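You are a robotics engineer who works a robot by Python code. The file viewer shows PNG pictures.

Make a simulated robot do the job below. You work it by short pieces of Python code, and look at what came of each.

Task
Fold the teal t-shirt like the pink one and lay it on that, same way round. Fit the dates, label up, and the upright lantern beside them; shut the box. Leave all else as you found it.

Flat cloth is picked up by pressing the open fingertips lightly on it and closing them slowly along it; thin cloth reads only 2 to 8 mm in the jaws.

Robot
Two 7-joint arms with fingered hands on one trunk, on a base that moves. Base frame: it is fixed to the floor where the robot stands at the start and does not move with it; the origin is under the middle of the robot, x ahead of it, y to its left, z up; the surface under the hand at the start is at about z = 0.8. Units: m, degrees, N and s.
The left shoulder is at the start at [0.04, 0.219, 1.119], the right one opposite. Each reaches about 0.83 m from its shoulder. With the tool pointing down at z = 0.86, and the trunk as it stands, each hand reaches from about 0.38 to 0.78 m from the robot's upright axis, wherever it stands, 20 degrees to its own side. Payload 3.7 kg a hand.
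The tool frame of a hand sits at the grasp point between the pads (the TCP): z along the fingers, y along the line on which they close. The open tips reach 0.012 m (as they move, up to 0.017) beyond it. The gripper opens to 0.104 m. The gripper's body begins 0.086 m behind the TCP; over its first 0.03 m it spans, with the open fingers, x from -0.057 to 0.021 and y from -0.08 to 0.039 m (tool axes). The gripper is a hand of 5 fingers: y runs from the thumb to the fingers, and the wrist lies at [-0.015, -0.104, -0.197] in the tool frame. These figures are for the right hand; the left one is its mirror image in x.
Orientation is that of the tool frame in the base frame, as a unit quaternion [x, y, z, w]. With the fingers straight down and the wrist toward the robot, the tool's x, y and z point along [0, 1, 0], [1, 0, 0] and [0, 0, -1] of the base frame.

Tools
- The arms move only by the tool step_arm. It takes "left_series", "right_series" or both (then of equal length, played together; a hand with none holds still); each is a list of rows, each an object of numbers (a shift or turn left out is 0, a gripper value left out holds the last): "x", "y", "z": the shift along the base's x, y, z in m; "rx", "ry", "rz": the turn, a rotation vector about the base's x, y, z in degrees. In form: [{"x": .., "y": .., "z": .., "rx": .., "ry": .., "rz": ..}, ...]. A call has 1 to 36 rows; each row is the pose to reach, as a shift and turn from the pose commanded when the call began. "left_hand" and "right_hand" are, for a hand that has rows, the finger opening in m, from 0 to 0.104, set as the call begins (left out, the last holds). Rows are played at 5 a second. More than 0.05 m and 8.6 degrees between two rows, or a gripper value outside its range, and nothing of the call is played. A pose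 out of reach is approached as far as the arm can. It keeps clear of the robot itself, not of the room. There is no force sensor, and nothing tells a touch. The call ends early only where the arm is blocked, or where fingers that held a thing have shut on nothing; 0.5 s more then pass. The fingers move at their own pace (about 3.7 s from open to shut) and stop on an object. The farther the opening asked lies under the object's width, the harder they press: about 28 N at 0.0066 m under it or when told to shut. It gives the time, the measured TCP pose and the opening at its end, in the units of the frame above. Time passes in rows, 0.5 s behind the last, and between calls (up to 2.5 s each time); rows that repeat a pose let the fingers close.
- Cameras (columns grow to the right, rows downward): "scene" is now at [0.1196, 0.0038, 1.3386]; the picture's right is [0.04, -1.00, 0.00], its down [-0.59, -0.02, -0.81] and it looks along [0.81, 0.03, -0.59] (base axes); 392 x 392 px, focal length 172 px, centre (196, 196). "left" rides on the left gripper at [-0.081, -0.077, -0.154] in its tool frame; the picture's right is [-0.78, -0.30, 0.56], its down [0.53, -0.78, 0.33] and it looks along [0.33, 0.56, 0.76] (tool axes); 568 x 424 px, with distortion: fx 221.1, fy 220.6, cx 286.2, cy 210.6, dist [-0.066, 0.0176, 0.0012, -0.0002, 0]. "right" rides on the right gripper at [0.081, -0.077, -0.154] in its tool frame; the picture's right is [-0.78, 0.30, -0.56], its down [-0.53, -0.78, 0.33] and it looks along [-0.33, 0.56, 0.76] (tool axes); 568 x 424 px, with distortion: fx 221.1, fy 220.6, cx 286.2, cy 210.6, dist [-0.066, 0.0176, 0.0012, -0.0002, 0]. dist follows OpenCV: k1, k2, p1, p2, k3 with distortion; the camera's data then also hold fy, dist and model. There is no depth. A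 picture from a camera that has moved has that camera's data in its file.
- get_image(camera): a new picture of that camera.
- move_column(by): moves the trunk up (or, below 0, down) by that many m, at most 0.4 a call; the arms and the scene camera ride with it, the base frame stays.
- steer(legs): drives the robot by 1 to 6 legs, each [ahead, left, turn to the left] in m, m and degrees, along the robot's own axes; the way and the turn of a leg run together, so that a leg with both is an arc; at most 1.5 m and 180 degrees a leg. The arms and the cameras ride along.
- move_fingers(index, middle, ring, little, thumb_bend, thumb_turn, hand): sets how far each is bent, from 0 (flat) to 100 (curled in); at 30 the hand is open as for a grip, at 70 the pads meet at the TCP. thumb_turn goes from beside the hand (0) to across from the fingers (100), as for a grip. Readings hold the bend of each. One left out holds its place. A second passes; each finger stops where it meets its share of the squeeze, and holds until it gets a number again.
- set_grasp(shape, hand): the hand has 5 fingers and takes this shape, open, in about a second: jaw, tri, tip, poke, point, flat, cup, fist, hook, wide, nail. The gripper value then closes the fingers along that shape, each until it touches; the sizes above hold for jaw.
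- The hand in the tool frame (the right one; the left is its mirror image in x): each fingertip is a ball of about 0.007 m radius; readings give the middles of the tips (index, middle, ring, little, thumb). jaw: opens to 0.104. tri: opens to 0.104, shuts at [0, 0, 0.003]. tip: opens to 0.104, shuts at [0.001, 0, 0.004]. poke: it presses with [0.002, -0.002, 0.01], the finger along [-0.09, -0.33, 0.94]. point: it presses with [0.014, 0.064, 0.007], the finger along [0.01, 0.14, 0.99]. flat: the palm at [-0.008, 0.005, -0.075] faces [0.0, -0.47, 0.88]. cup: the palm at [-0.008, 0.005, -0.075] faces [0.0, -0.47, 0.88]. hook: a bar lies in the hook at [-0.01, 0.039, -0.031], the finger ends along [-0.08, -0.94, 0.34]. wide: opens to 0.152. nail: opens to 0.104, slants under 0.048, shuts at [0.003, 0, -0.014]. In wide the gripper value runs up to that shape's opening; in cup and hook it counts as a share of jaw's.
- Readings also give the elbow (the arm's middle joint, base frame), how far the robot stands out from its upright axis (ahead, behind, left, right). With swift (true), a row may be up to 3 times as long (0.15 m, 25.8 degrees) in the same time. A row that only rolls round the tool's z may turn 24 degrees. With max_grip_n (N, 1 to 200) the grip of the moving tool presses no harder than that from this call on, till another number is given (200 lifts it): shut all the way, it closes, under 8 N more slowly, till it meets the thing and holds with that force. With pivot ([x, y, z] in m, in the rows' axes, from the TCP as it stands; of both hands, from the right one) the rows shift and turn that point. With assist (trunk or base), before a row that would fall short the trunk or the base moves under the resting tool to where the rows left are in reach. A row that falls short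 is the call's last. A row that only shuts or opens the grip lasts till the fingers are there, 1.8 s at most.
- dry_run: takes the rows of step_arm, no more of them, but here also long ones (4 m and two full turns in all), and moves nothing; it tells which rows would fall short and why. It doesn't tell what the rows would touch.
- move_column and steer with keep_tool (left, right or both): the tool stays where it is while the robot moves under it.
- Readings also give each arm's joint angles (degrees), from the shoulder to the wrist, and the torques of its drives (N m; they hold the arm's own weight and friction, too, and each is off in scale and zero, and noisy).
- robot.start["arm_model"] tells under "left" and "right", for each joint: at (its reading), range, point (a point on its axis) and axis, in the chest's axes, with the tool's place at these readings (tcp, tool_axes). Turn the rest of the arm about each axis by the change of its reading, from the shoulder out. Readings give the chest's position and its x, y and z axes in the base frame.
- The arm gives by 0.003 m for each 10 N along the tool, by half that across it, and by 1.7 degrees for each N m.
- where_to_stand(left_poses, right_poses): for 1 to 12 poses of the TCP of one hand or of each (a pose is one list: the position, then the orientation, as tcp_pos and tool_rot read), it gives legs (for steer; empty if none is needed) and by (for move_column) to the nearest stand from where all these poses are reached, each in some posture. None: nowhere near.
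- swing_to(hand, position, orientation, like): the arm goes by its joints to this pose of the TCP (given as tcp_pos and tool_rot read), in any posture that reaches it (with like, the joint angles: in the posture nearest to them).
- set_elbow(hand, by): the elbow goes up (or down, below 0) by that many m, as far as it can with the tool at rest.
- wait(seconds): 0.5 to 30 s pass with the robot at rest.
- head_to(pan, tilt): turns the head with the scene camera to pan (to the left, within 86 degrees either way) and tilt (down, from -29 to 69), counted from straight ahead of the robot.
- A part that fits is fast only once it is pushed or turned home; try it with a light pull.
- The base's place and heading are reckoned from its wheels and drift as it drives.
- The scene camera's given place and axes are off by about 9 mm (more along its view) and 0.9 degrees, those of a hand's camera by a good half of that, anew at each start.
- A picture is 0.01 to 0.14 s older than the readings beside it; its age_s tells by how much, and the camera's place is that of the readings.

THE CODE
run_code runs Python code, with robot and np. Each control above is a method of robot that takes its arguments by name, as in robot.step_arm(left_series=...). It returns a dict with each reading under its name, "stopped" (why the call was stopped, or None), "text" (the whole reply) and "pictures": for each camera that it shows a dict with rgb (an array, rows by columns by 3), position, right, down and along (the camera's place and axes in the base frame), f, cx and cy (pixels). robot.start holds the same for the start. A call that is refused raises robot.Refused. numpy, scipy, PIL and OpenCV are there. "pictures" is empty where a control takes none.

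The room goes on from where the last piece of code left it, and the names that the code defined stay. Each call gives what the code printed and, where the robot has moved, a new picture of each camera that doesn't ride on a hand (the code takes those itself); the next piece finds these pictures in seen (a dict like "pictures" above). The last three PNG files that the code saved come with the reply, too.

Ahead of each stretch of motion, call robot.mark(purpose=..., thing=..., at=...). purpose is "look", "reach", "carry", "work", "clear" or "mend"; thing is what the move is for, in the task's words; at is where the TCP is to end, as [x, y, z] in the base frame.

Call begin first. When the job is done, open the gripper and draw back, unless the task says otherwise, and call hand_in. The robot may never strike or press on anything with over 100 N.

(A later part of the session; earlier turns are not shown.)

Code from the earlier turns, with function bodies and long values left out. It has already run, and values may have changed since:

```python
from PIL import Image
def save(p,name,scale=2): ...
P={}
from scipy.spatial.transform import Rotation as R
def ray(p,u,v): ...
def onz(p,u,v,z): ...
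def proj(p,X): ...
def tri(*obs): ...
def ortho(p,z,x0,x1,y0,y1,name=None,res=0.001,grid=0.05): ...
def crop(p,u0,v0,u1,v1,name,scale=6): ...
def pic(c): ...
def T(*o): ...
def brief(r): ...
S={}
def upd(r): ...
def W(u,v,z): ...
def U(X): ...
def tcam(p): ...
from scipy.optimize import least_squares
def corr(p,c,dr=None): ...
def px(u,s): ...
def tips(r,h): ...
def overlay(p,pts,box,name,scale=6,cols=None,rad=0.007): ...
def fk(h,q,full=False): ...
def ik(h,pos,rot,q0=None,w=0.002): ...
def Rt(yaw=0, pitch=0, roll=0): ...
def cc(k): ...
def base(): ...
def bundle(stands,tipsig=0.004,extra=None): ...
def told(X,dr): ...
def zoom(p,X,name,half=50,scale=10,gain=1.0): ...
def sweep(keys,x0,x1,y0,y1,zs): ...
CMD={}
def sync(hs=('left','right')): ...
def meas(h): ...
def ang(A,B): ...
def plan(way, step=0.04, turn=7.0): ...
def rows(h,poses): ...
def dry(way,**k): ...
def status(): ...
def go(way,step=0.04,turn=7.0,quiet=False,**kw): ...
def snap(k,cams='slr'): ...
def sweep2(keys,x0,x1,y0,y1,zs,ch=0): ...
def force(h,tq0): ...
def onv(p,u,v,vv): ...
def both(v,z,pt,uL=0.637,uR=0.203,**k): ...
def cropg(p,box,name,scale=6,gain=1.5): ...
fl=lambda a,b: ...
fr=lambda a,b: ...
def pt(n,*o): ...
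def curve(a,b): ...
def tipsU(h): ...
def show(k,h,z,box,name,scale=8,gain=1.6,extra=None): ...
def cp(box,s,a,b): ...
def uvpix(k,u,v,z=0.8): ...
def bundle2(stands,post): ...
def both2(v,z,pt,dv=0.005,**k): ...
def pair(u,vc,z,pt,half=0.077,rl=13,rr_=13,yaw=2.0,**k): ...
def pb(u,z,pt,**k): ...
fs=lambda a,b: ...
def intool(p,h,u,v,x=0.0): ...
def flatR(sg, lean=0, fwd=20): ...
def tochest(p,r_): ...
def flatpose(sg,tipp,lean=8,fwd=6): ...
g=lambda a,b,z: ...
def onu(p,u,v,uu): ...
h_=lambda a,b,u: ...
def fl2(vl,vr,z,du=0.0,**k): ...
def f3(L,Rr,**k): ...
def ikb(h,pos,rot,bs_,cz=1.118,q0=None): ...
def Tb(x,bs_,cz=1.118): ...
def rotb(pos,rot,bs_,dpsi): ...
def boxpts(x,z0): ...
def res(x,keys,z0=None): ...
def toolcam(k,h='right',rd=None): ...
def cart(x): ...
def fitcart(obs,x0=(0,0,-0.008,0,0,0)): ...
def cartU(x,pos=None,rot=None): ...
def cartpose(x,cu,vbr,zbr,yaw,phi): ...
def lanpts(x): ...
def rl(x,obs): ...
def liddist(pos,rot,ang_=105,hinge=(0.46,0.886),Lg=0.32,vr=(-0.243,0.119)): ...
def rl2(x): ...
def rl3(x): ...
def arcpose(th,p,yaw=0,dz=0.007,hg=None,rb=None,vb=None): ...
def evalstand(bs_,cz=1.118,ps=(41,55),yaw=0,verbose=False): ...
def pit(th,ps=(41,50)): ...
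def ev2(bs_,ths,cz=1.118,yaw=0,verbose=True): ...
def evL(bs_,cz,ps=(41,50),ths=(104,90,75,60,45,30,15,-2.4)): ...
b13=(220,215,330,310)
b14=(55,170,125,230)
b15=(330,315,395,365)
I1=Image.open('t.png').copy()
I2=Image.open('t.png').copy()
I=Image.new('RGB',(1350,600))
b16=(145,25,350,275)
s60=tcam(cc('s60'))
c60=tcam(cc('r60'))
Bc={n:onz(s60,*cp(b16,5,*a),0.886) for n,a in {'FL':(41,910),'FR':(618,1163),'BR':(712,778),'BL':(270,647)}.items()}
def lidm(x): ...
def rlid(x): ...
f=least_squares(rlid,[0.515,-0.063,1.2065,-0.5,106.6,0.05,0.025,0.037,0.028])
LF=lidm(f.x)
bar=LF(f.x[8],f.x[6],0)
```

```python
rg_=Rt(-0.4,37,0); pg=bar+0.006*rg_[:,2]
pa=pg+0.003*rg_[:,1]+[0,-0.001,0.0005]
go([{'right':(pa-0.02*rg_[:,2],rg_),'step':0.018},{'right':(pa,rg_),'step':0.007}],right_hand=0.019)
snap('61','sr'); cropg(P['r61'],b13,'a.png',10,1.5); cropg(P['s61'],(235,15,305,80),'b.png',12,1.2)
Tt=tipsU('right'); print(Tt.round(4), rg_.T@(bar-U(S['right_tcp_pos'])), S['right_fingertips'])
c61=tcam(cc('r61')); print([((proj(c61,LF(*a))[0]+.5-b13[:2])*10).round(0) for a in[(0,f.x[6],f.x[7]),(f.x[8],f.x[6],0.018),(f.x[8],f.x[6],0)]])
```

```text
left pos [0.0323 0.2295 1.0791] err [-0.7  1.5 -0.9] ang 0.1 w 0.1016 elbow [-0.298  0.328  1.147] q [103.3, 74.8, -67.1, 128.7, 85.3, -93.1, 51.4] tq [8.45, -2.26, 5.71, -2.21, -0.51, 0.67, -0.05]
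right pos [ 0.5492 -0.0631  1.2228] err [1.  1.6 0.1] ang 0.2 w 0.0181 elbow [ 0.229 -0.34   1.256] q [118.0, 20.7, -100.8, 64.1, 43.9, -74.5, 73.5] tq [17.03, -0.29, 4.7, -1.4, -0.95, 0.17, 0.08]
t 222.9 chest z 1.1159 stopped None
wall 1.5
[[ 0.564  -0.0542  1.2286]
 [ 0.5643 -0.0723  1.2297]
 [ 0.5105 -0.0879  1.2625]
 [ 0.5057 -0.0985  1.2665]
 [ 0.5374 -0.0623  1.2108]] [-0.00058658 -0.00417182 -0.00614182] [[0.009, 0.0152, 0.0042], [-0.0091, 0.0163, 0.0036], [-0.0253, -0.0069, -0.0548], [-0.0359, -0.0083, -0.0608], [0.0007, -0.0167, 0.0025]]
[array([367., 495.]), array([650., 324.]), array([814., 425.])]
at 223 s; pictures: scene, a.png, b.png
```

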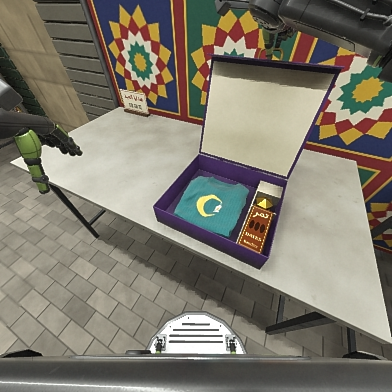

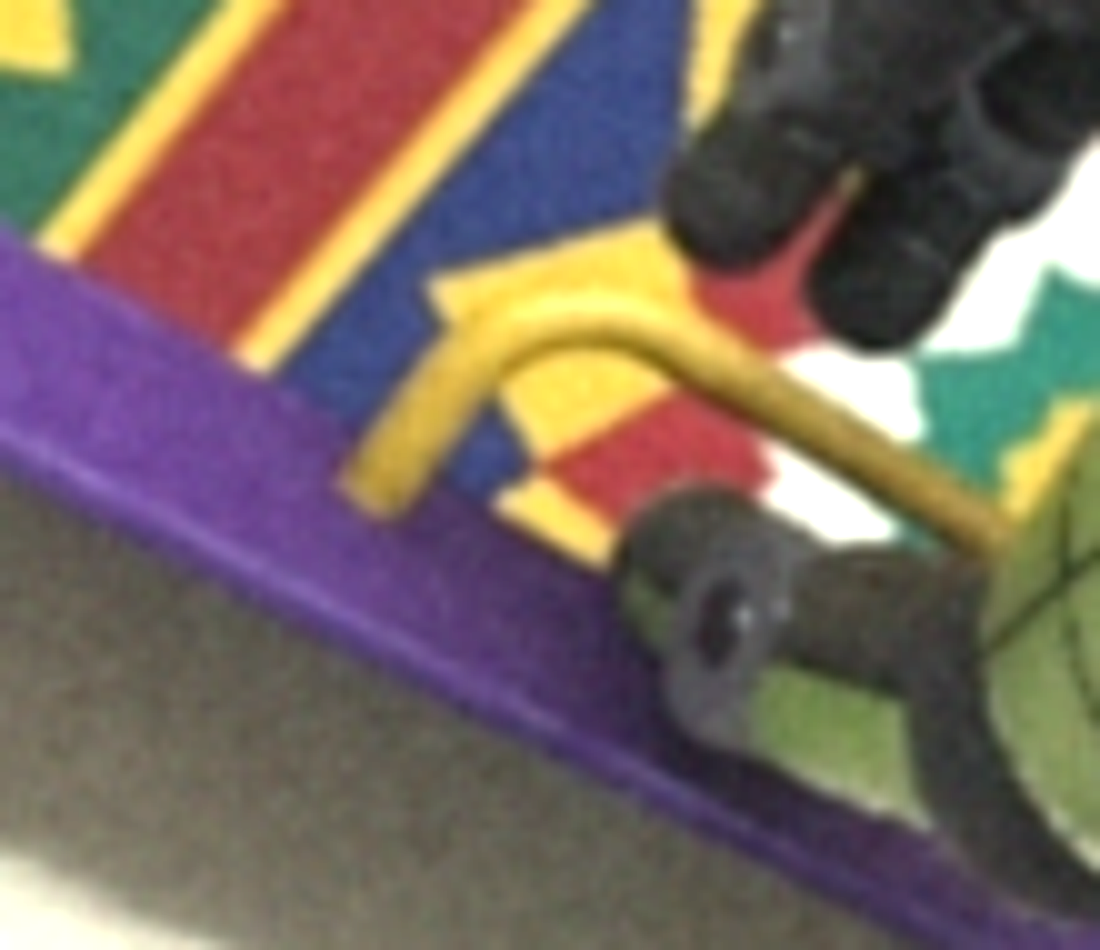

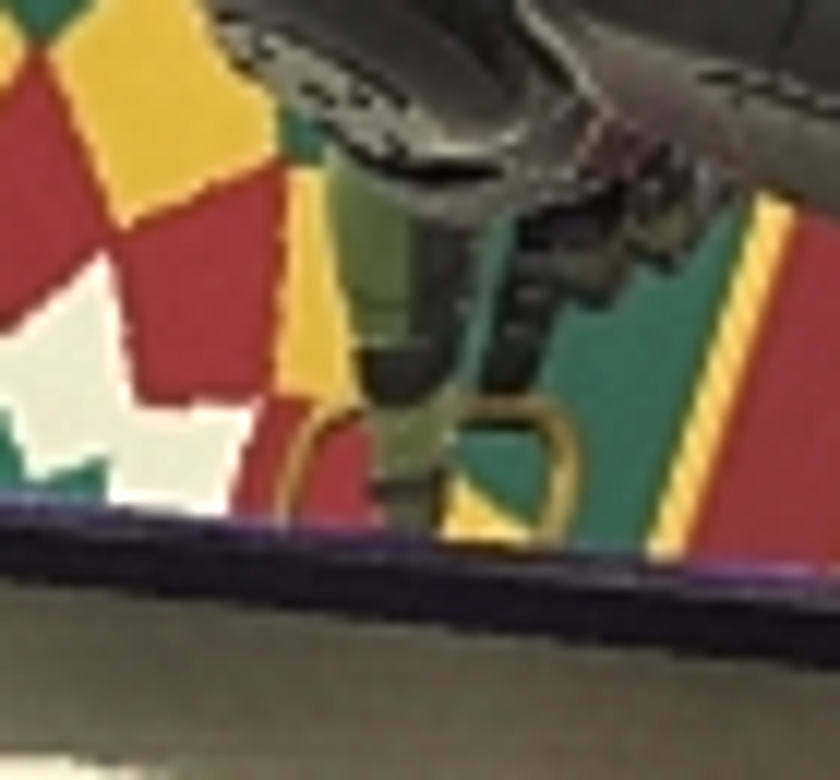

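```python
pg=bar+0.0072*rg_[:,2]+[-0.001,-0.0015,0]
tq0=S['right_joint torques']
go([{'right':(pg,rg_),'n':2},{'right':(pg,rg_),'n':3}],right_hand=0.0,max_grip_n=12)
snap('62','sr'); cropg(P['r62'],b13,'a.png',10,1.5); cropg(P['s62'],(235,15,305,80),'b.png',12,1.2)
print(S['right_fingertips'],force('right',tq0))
```

```text
left pos [0.0324 0.2295 1.0791] err [-0.6  1.5 -0.9] ang 0.1 w 0.1016 elbow [-0.298  0.328  1.147] q [103.3, 74.7, -67.1, 128.7, 85.3, -93.1, 51.4] tq [8.66, -2.45, 5.41, -1.89, -0.5, 0.67, -0.09]
right pos [ 0.5459 -0.0633  1.2172] err [ 0.4  1.9 -2.2] ang 0.3 w 0.0 elbow [ 0.229 -0.344  1.254] q [117.8, 21.2, -100.9, 65.9, 43.5, -75.2, 74.5] tq [19.47, 0.19, 5.42, -2.68, -1.98, 0.58, 0.15]
t 224.4 chest z 1.1159 stopped None
wall 2.1
[[0.0083, 0.0049, 0.0028], [-0.0093, 0.0044, 0.0014], [-0.0247, -0.007, -0.0577], [-0.0364, -0.0076, -0.064], [0.0005, -0.0042, 0.0017]] [-3.8  0.8 -4.2]
at 224 s; pictures: scene, a.png, b.png
```

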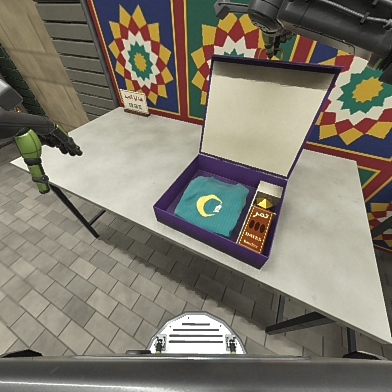

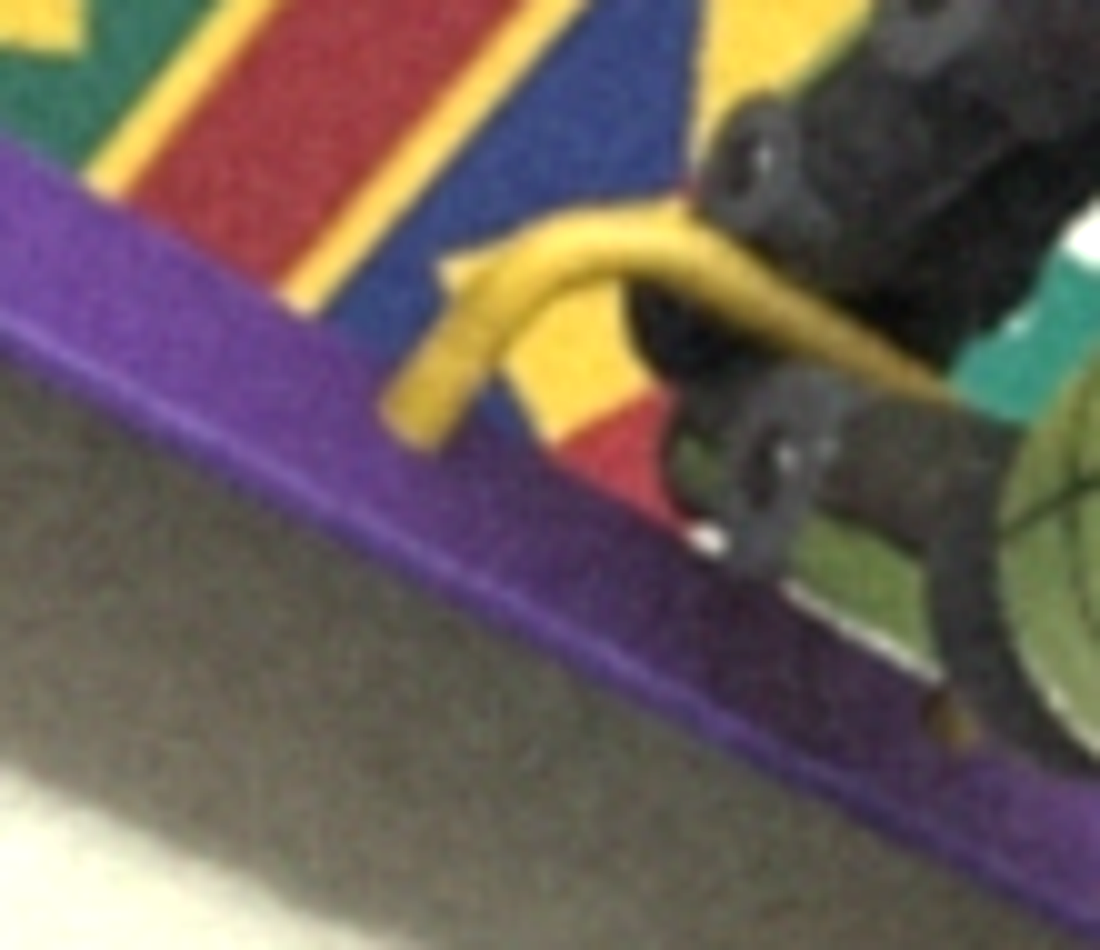

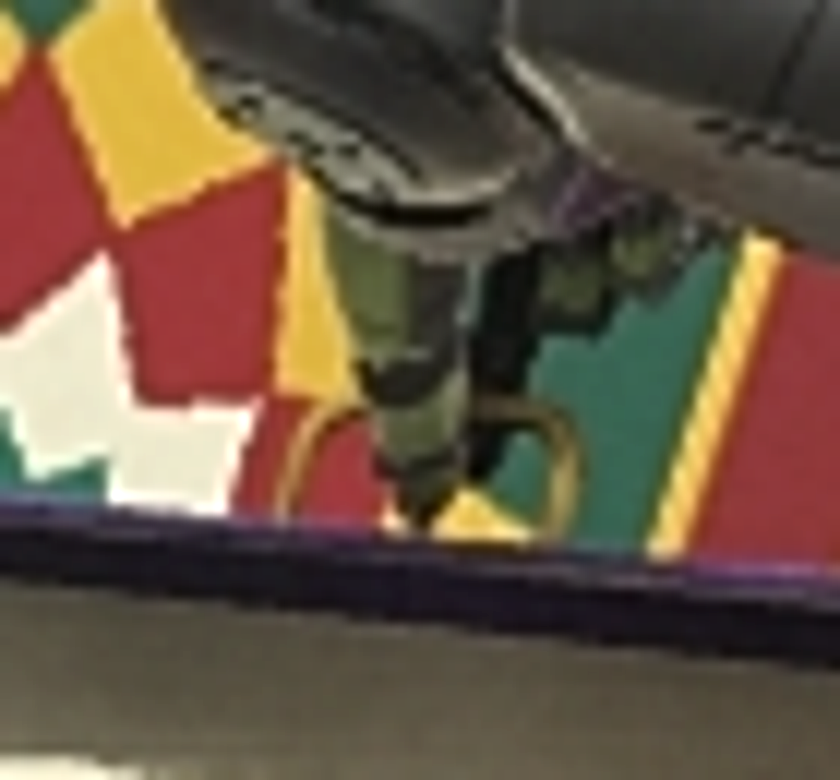

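```python
def arc2(th,p,hg,rb,v,yaw=-0.4,off=(0,0.003,-0.0085)):
    rot=Rt(yaw,p,0); b_=np.array([hg[0]-rb*np.cos(np.radians(th)),v,hg[1]+rb*np.sin(np.radians(th))])
    return b_-rot@np.array(off),rot
HG=np.array([0.462,0.886]); RB=0.3485
wa=[{'right':arc2(t,np.interp(t,[68,103],[35,37]),HG,RB,np.interp(t,[0,103],[-0.061,-0.065]))} for t in (102.5,100.5,97.5,93.5,89,84.5,80,75.5,72,69.5,68)]
rr=dry(wa)
if 'every row is in reach' in rr['text']:
    robot.mark(purpose='work',thing='box lid',at=list(W(0.12,-0.061,0.87)))
    go(wa)
    snap('63','sr'); save(P['r63'],'a.png',2); save(P['s63'],'b.png',3); cropg(P['r63'],b13,'c.png',8,1.5); print(S['right_fingertips'])
```

```text
11 rows: every row is in reach
right fingertips at the last pose, as now bent (base frame): [[0.344, 0.001, 1.2], [0.346, -0.015, 1.2], [0.306, -0.038, 1.243], [0.303, -0.05, 1.248], [0.338, -0.008, 1.196]]
left pos [0.0324 0.2297 1.0786] err [-0.6  1.7 -1.4] ang 0.1 w 0.1016 elbow [-0.298  0.329  1.148] q [103.1, 74.8, -67.2, 128.8, 85.2, -93.0, 51.5] tq [8.82, -2.99, 5.66, -2.15, -0.45, 0.58, -0.09]
right pos [ 0.3345 -0.062   1.1994] err [ 0.6  1.7 -1. ] ang 0.5 w 0.0 elbow [ 0.197 -0.365  1.311] q [130.6, 22.1, -100.6, 106.3, 56.9, -104.0, 98.9] tq [14.8, -0.04, 5.6, -4.06, -1.41, -0.57, -0.03]
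t 227.0 chest z 1.1166 stopped None
wall 5.1
[[0.0081, 0.0039, 0.0039], [-0.0083, 0.0037, 0.0015], [-0.0251, -0.0035, -0.0654], [-0.0366, -0.0047, -0.0694], [0.0008, -0.0031, 0.0023]]
at 227 s; pictures: scene, a.png, b.png, c.png
```

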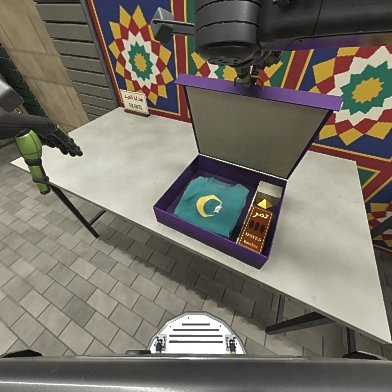

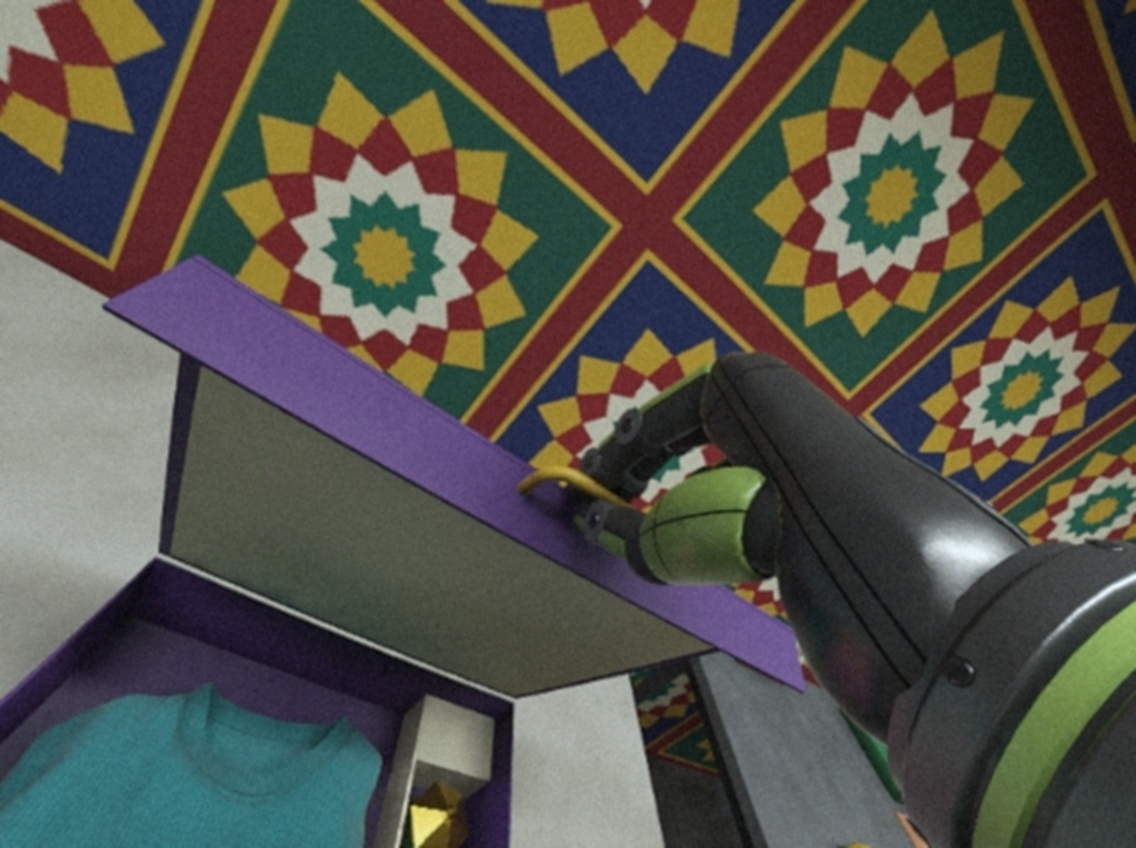

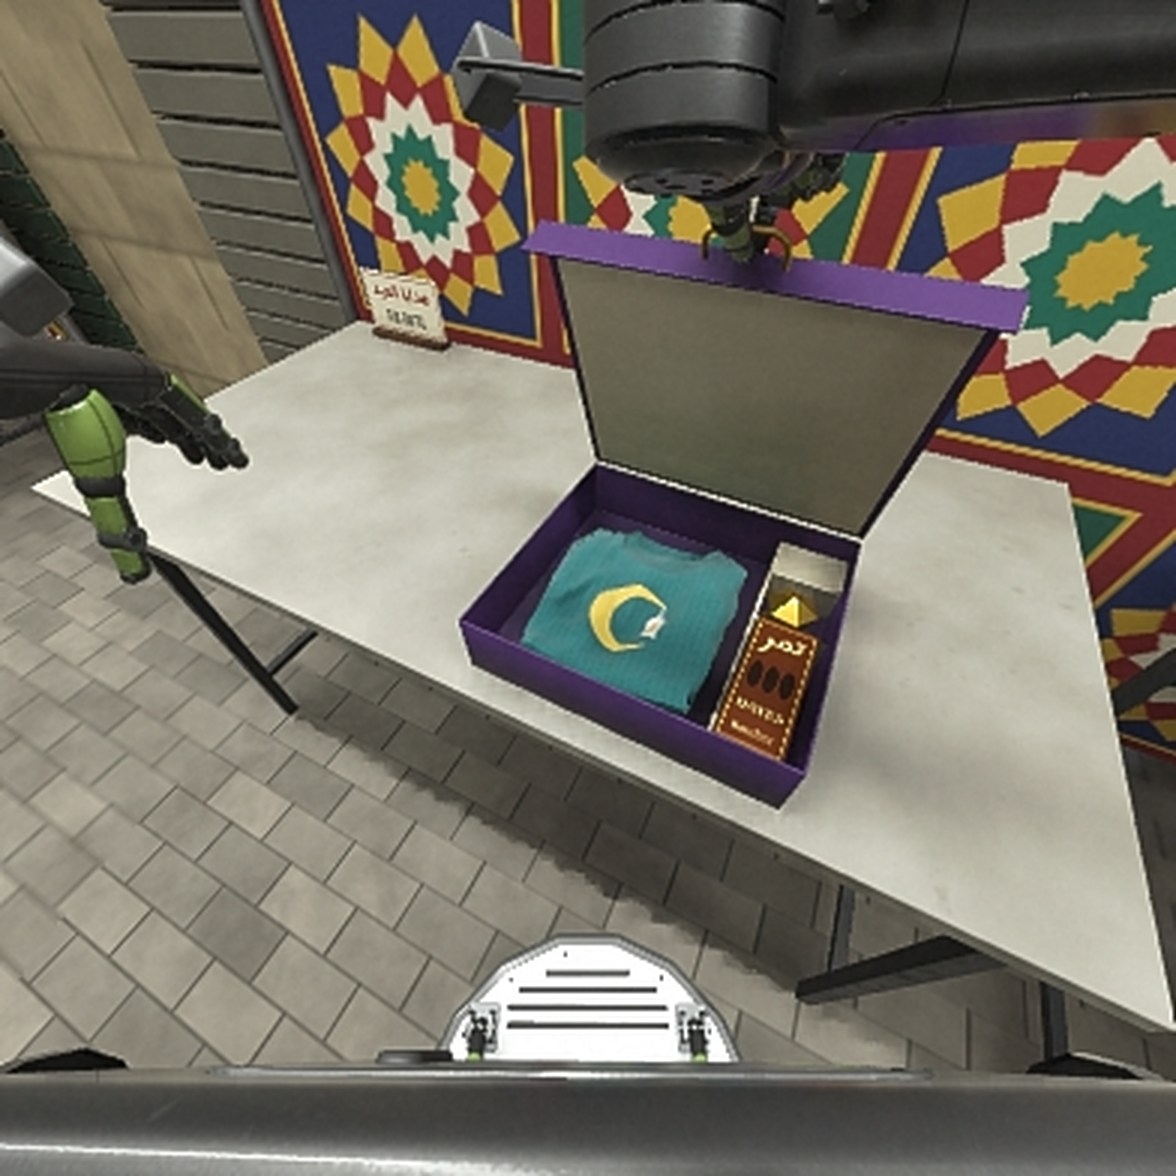

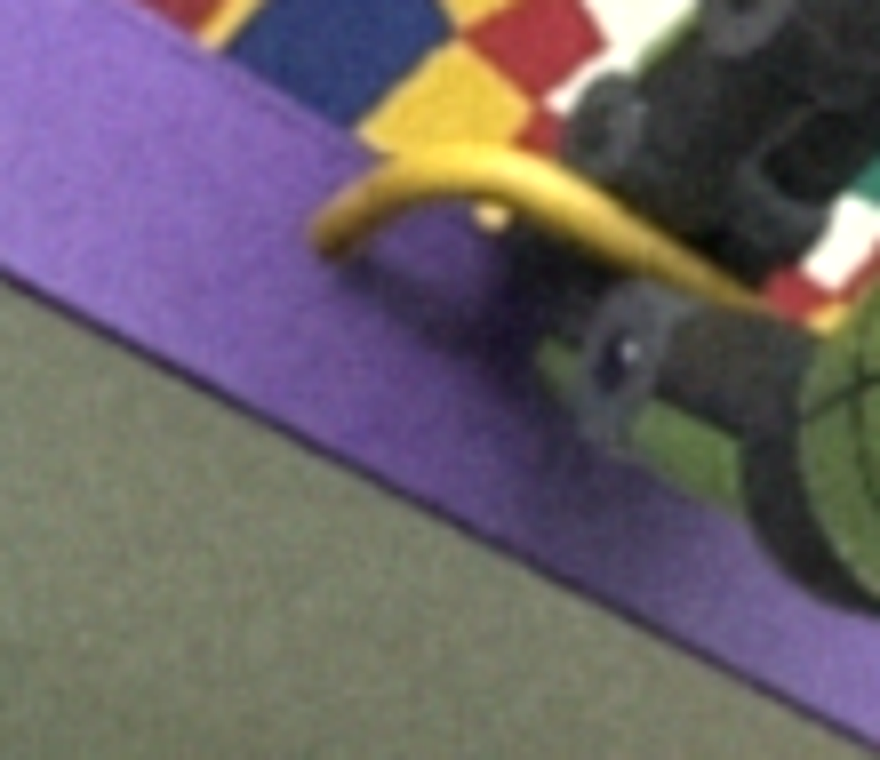

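```python
pp=lambda t:np.interp(t,[-1.5,25,50,68],[50,40,35,35])
def ev3(bs_):
    q=np.array([125,30,-110,90,47,-80,90.])
    for t in (68,50,30,10,-1.5):
        pos,rot=arc2(t,pp(t),HG,RB,-0.062); q,e,a,el,wr=ikb('right',pos,rot,np.array(bs_),1.117,q0=q); print('  ',t,q,e,a,np.linalg.norm(wr[:2]-bs_[:2]).round(2))
    pos=pos-0.05*rot[:,2]; print('   out',*ikb('right',pos,rot,np.array(bs_),1.117,q0=q)[:3])
for bs_ in [(-0.50,-0.04,26.6),(-0.50,-0.08,26.6),(-0.49,0.0,26.6)]: print(bs_); ev3(bs_)
```

```text
(-0.5, -0.04, 26.6)
   68 [ 119.   36. -111.   58.   53.  -54.   62.] 0.0 0.0 0.64
   50 [ 122.   49. -112.   92.   41.  -69.   80.] 0.0 0.0 0.54
   30 [ 115.   55. -116.  116.   23.  -82.   99.] 0.0 0.0 0.46
   10 [  98.   51. -125.  122.   -1.  -95.  118.] 0.0 0.0 0.41
   -1.5 [  87.   45. -129.  115.  -11. -100.  127.] 0.0 0.0 0.4
   out [  90.   46. -129.  125.  -10. -107.  124.] 0.0 0.0
(-0.5, -0.08, 26.6)
   68 [ 117.   30. -110.   52.   53.  -54.   62.] 0.0 0.0 0.64
   50 [ 120.   42. -112.   88.   41.  -70.   83.] 0.0 0.0 0.54
   30 [ 114.   47. -116.  112.   25.  -84.  102.] 0.0 0.0 0.46
   10 [  98.   43. -124.  118.    4.  -97.  120.] 0.0 0.0 0.41
   -1.5 [  88.   37. -129.  110.   -6. -102.  128.] 0.0 0.0 0.4
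   out [  91.   38. -128.  120.   -4. -109.  125.] 0.0 0.0
(-0.49, 0.0, 26.6)
   68 [ 122.   43. -112.   65.   52.  -54.   61.] 0.0 0.0 0.63
   50 [ 124.   56. -113.   98.   40.  -68.   78.] 0.0 0.0 0.54
   30 [ 117.   63. -117.  122.   21.  -80.   97.] 0.0 0.0 0.45
   10 [  99.   60. -126.  127.   -5.  -93.  116.] 0.0 0.0 0.41
   -1.5 [  86.   53. -130.  119.  -17.  -99.  126.] 0.0 0.0 0.4
   out [  89.   55. -130.  130.  -17. -106.  122.] 0.0 0.0
at 227 s; pictures: none, as the robot has not moved
```

```python
b_=base(); ps=np.radians(b_[2]); du,dv=-0.49-b_[0],-0.07-b_[1]
r=upd(robot.steer(legs=[[float(du*np.cos(ps)+dv*np.sin(ps)),float(-du*np.sin(ps)+dv*np.cos(ps)),0]],keep_tool='right')); sync(); status(); print(base(),r.get('cut short'),S['right_fingertips'])
snap('64','sr'); save(P['r64'],'a.png',2); save(P['s64'],'b.png',3); cropg(P['r64'],b13,'c.png',8,1.5)
```

```text
left pos [-0.2655  0.3482  1.0792] err [0. 0. 0.] ang 0.0 w 0.1016 elbow [-0.597  0.446  1.148] q [103.2, 74.9, -67.1, 128.8, 85.3, -93.0, 51.5] tq [8.58, -2.24, 5.51, -2.01, -0.54, 0.67, -0.09]
right pos [ 0.34   -0.0649  1.1998] err [0. 0. 0.] ang 0.0 w 0.0 elbow [-0.058 -0.288  1.239] q [117.5, 33.3, -106.5, 58.2, 49.6, -57.9, 63.4] tq [19.44, -1.86, 5.7, -2.55, -1.34, 0.59, 0.08]
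t 234.0 chest z 1.1164 stopped None
[-0.48463671 -0.08234113 26.7       ] None [[0.0084, 0.0052, 0.0039], [-0.0083, 0.0037, 0.0015], [-0.0251, -0.0035, -0.0654], [-0.0366, -0.0047, -0.0694], [0.0008, -0.0031, 0.0023]]
at 234 s; pictures: scene, a.png, b.png, c.png
```

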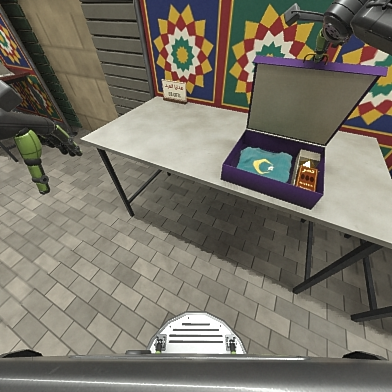

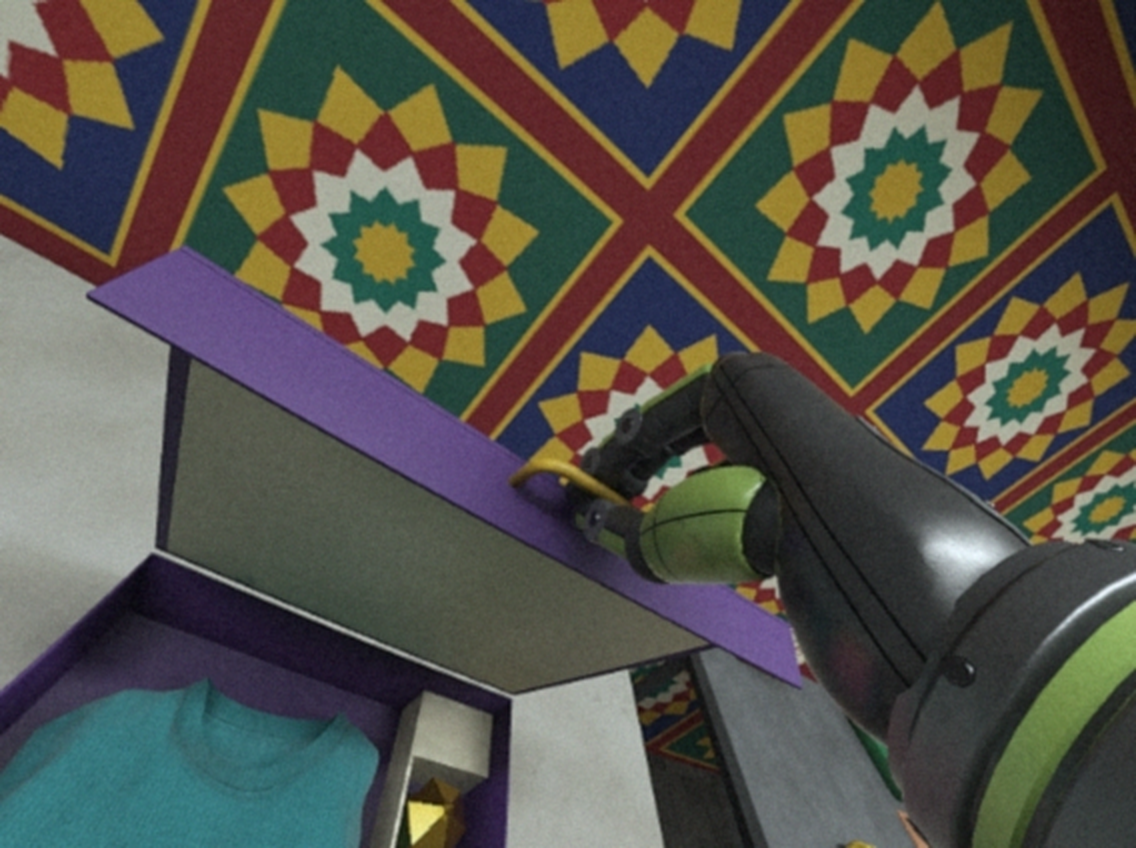

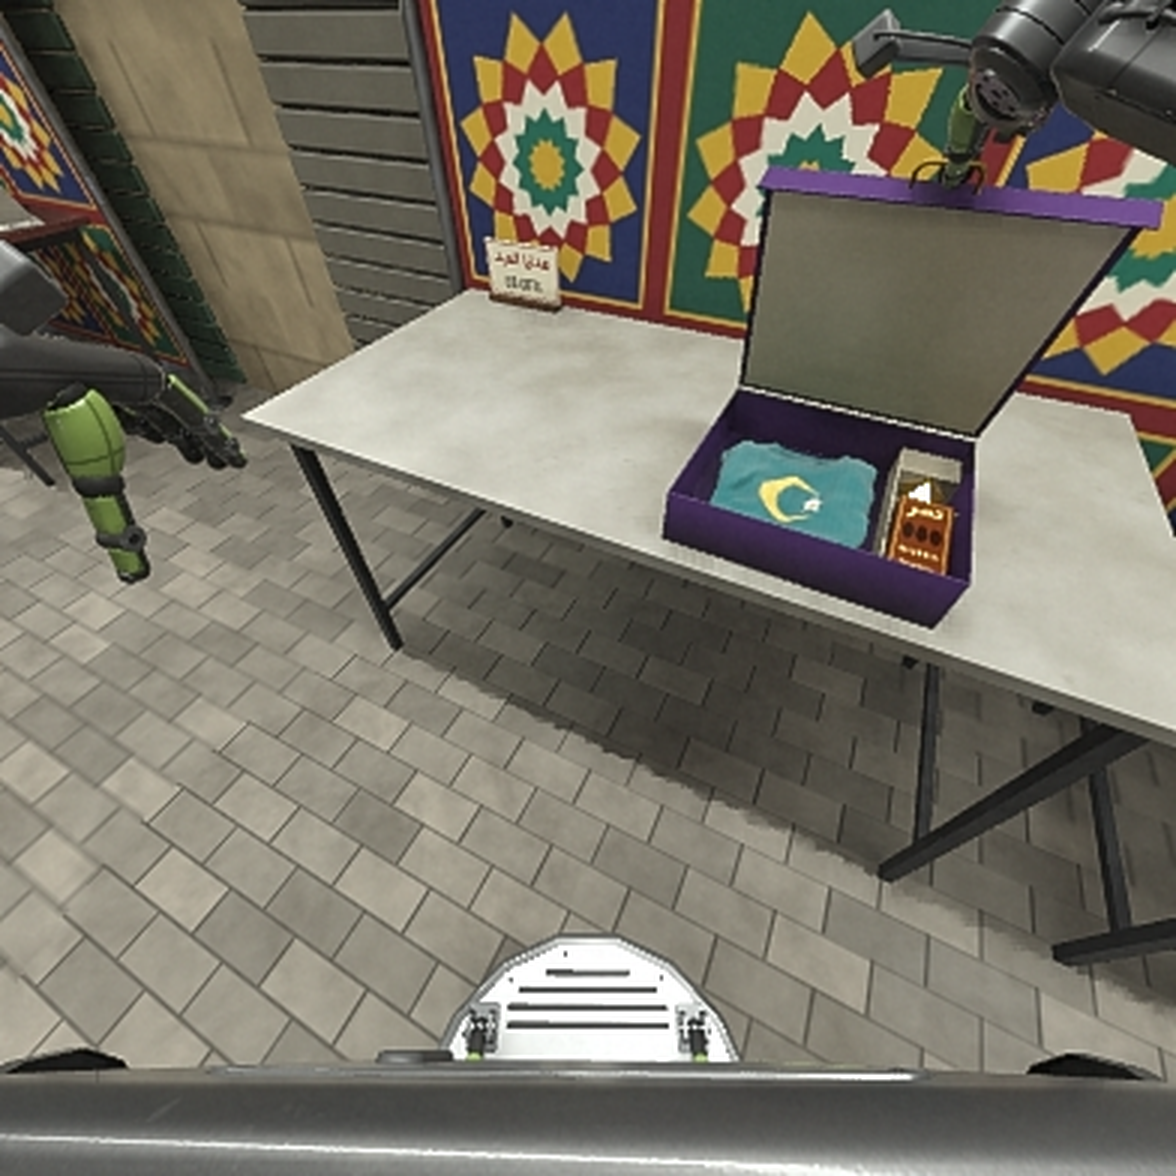

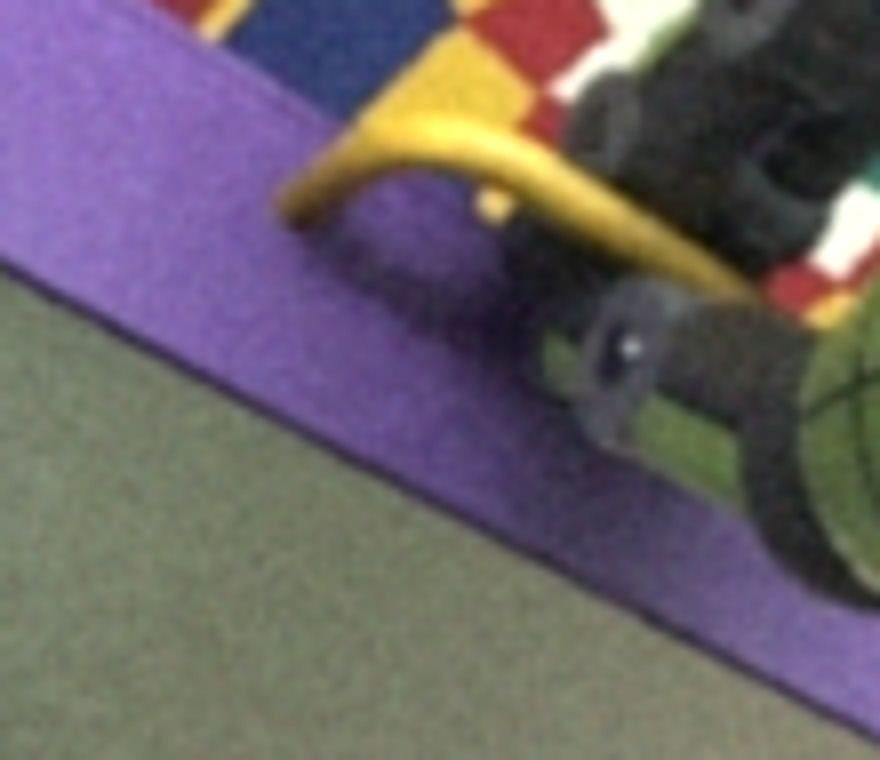

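```python
c63=tcam(cc('r63')); c64=tcam(cc('r64')); s64=tcam(cc('s64'))
bA=(60,260,110,300); bB=(230,330,280,370)
I=Image.new('RGB',(1200,960))
for j,k in enumerate(('r63','r64')):
    for i,bx in enumerate((bA,bB)):
        cropg(P[k],bx,'t.png',12,1.5); I.paste(Image.open('t.png'),(600*i,480*j))
I.save('a.png')
for cm,o in((c63,{'BL':(157,559),'BR':(514,701)}),(c64,{'BL':(153,554),'BR':(511,697)})):
    print({n:onz(cm,a[0]/2-.25,a[1]/2-.25,0.886).round(4) for n,a in o.items()})
print({n:onz(s64,a[0]/3-.33,a[1]/3-.33,0.886).round(4) for n,a in {'FL':(668,491),'FR':(970,584),'BR':(976,441),'BL':(738,392)}.items()})
```

```text
{'BL': array([0.4558, 0.1188, 0.886 ]), 'BR': array([ 0.4584, -0.2339,  0.886 ])}
{'BL': array([0.4618, 0.1213, 0.886 ]), 'BR': array([ 0.4643, -0.2316,  0.886 ])}
{'FL': array([0.1516, 0.1216, 0.886 ]), 'FR': array([ 0.1461, -0.2362,  0.886 ]), 'BR': array([ 0.4665, -0.2397,  0.886 ]), 'BL': array([0.4531, 0.1139, 0.886 ])}
at 234 s; pictures: t.png, a.png
```

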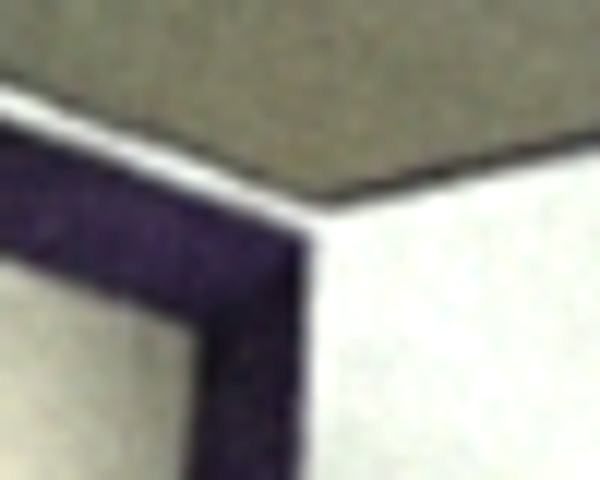

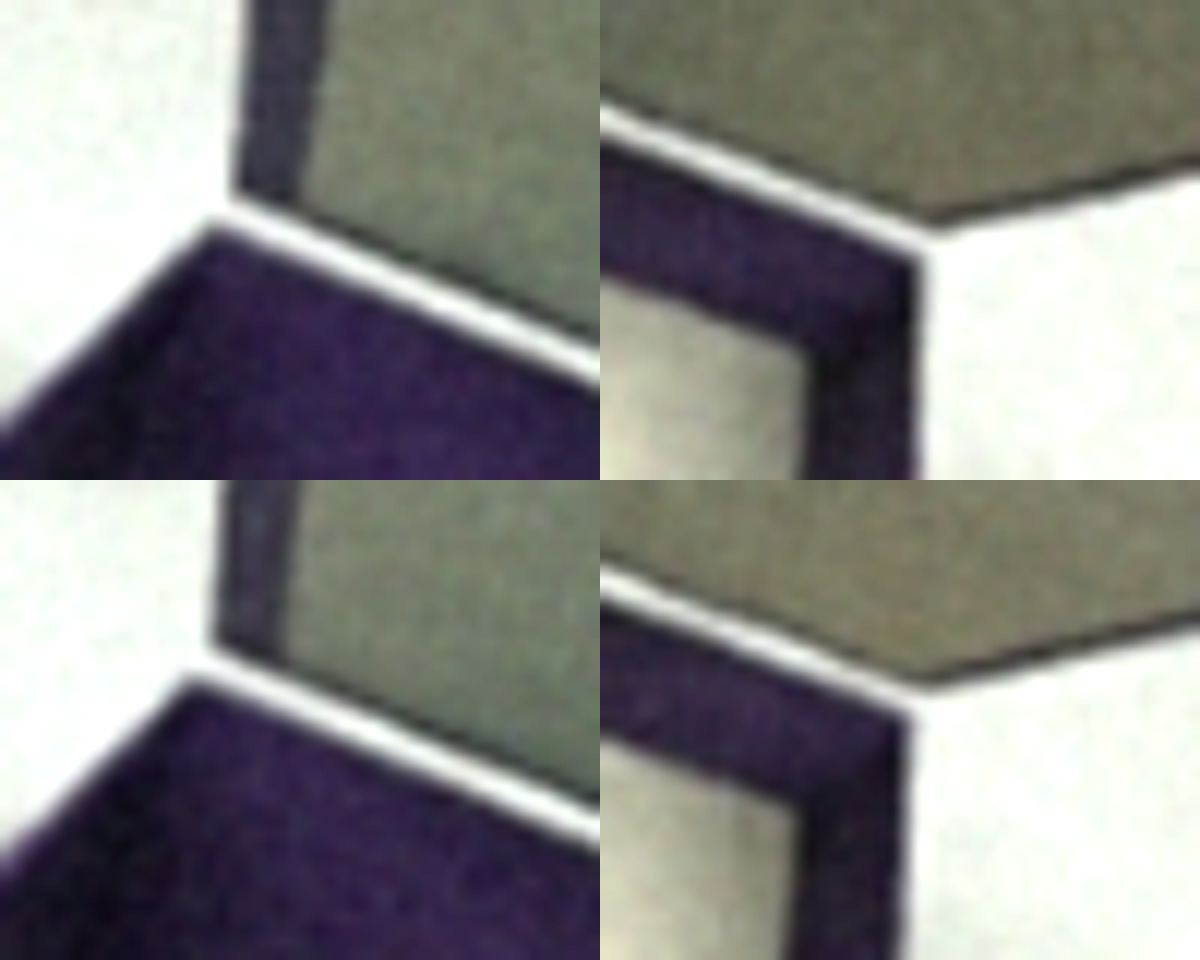

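```python
HG=np.array([0.467,0.8875]); RB=0.3462
p_,r_0=CMD['right']; bnow=p_+r_0@np.array([0,0.003,-0.0085]); th0=np.degrees(np.arctan2(bnow[2]-HG[1],HG[0]-bnow[0])); print(th0,np.hypot(bnow[2]-HG[1],HG[0]-bnow[0]))
ths=[66.5,64,60.5,56,51,46,41,36,31,26,21.5,17,13,9.5,6.5,4.5,3.5]
wb=[{'right':arc2(t,pp(t),HG,RB,np.interp(t,[0,68],[-0.0615,-0.0645]),yaw=-0.4)} for t in ths]
rr=dry(wb)
if 'every row is in reach' in rr['text']:
    go(wb)
    snap('65','sr'); save(P['r65'],'a.png',2); save(P['s65'],'b.png',3); cropg(P['r65'],b13,'c.png',8,1.5); print(S['right_fingertips'])
```

```text
68.05326295698342 0.34606991539439363
17 rows: every row is in reach
right fingertips at the last pose, as now bent (base frame): [[0.139, -0.033, 0.901], [0.14, -0.049, 0.902], [0.088, -0.074, 0.94], [0.085, -0.087, 0.943], [0.134, -0.041, 0.897]]
left pos [-0.2657  0.3479  1.0795] err [-0.2 -0.3  0.3] ang 0.0 w 0.1016 elbow [-0.596  0.445  1.147] q [103.2, 74.7, -67.1, 128.6, 85.3, -93.1, 51.4] tq [8.15, -3.07, 5.47, -2.04, -0.57, 0.67, -0.07]
right pos [ 0.1254 -0.0628  0.9008] err [-0.4 -1.1  0.1] ang 0.2 w 0.0 elbow [-0.039 -0.325  1.103] q [89.6, 41.8, -123.2, 116.8, -4.5, -102.1, 121.6] tq [13.61, 0.73, 5.55, -0.06, -1.13, -0.76, 0.07]
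t 238.5 chest z 1.1157 stopped None
wall 18.1
[[0.0084, 0.0052, 0.0039], [-0.0097, 0.0043, 0.0024], [-0.0251, -0.0035, -0.0654], [-0.0366, -0.0047, -0.0694], [0.0003, -0.0017, 0.0025]]
at 238 s; pictures: scene, a.png, b.png, c.png
```

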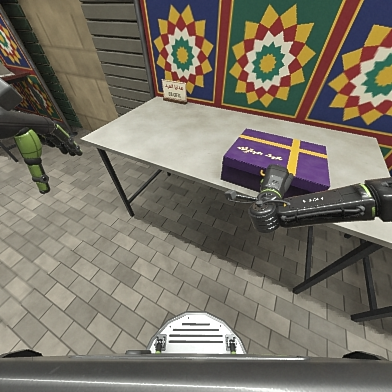

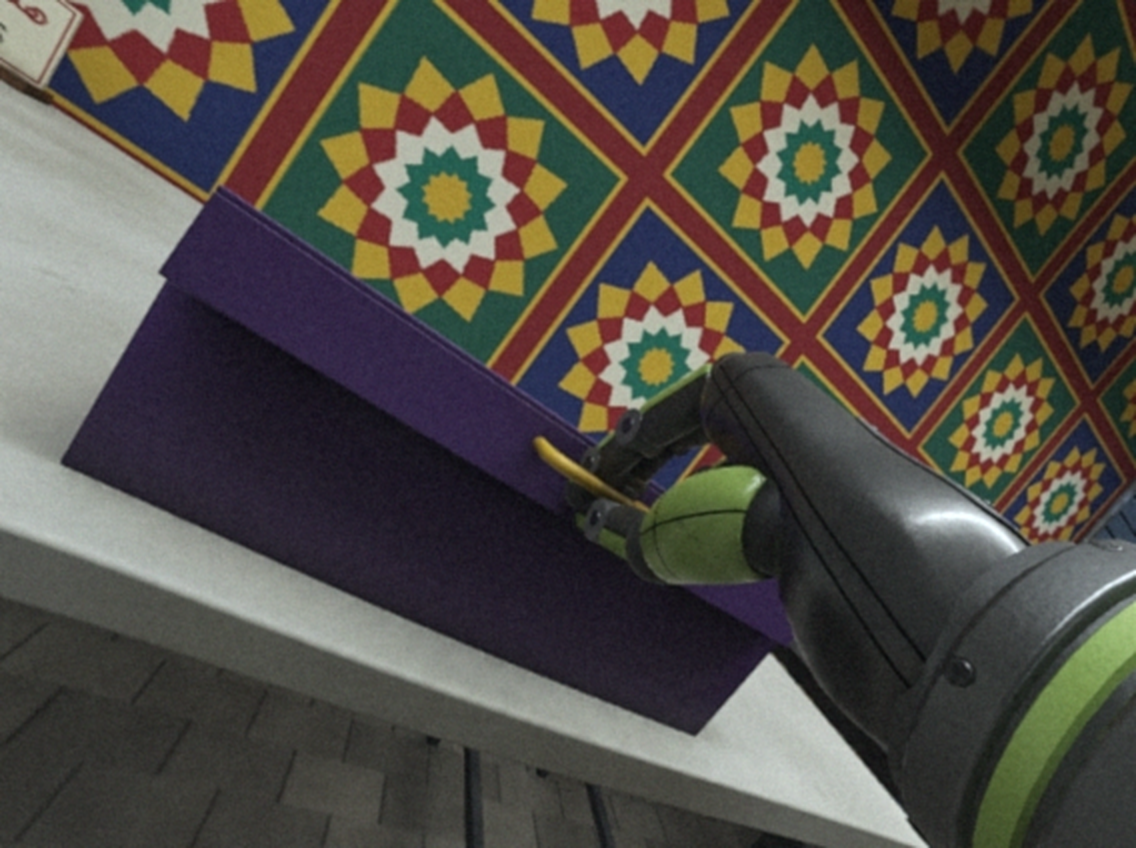

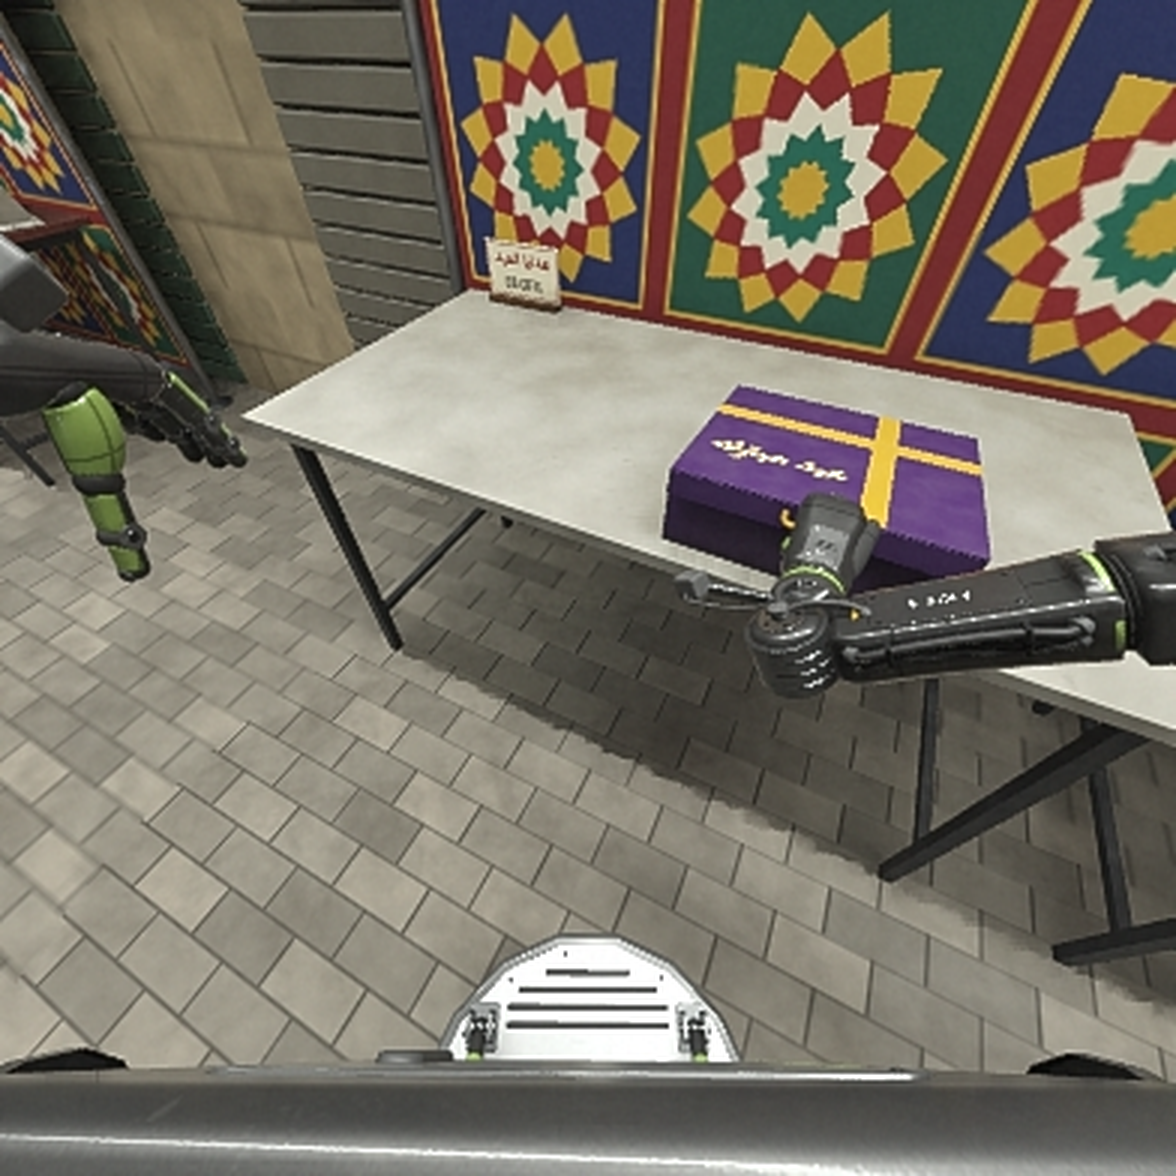

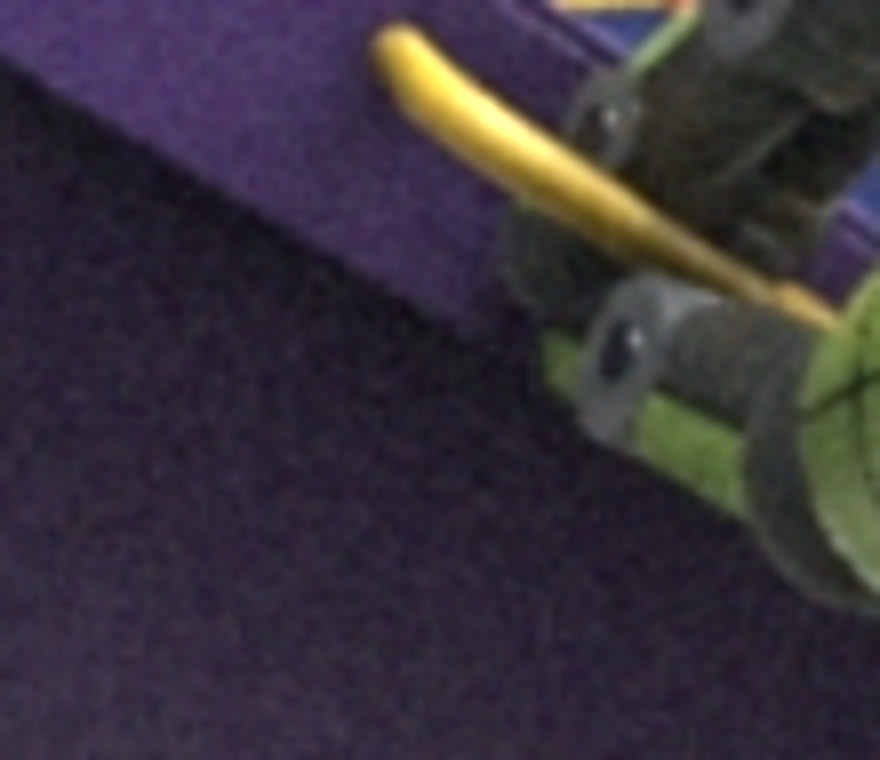

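```python
def lidgap(k,flb,top,flap):
    cm=tcam(cc(k)); A_=onz(cm,flb[0]/2-.25,flb[1]/2-.25,0.801)
    o,d=ray(cm,top[0]/2-.25,top[1]/2-.25); T_=o+d*(A_[1]-o[1])/d[1]
    o,d=ray(cm,flap[0]/2-.25,flap[1]/2-.25); F_=o+d*(A_[1]-o[1])/d[1]
    print('FL foot',A_.round(4),'lid top',T_.round(4),'flap low',F_.round(4))
lidgap('r65',(61,462),(219,185),(160,273))
tq0=S['right_joint torques']
go([{'right':arc2(t,min(pp(t),49),HG,RB,-0.0612,yaw=-0.4)} for t in (2.2,0.9,-0.2,-1.1,-1.7,-2.0)])
print(force('right',tq0),S['right_fingertips'])
snap('66','sr'); save(P['r66'],'a.png',2); cropg(P['s66'],(210,115,345,225),'b.png',8,1.4); cropg(P['r66'],b13,'c.png',8,1.5)
```

```text
FL foot [0.143  0.1221 0.801 ] lid top [0.143  0.1221 0.9239] flap low [0.1391 0.1221 0.8869]
left pos [-0.2659  0.348   1.0794] err [-0.4 -0.2  0.2] ang 0.0 w 0.1016 elbow [-0.596  0.446  1.148] q [103.1, 74.8, -67.2, 128.7, 85.2, -92.9, 51.4] tq [8.24, -2.9, 5.46, -2.47, -0.63, 0.71, -0.1]
right pos [ 0.1251 -0.0626  0.8668] err [-0.4 -1.4 -0.8] ang 0.2 w 0.0 elbow [-0.042 -0.322  1.072] q [82.0, 40.8, -121.1, 112.5, -10.1, -102.2, 122.1] tq [13.85, 0.41, 5.59, -0.28, -1.14, -0.78, 0.12]
t 240.0 chest z 1.1168 stopped None
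wall 9.5
[-1.2 -0.3  0.2] [[0.0084, 0.0052, 0.0039], [-0.0097, 0.0043, 0.0024], [-0.0251, -0.0035, -0.0654], [-0.0366, -0.0047, -0.0694], [0.0003, -0.0017, 0.0025]]
at 240 s; pictures: scene, a.png, b.png, c.png
```

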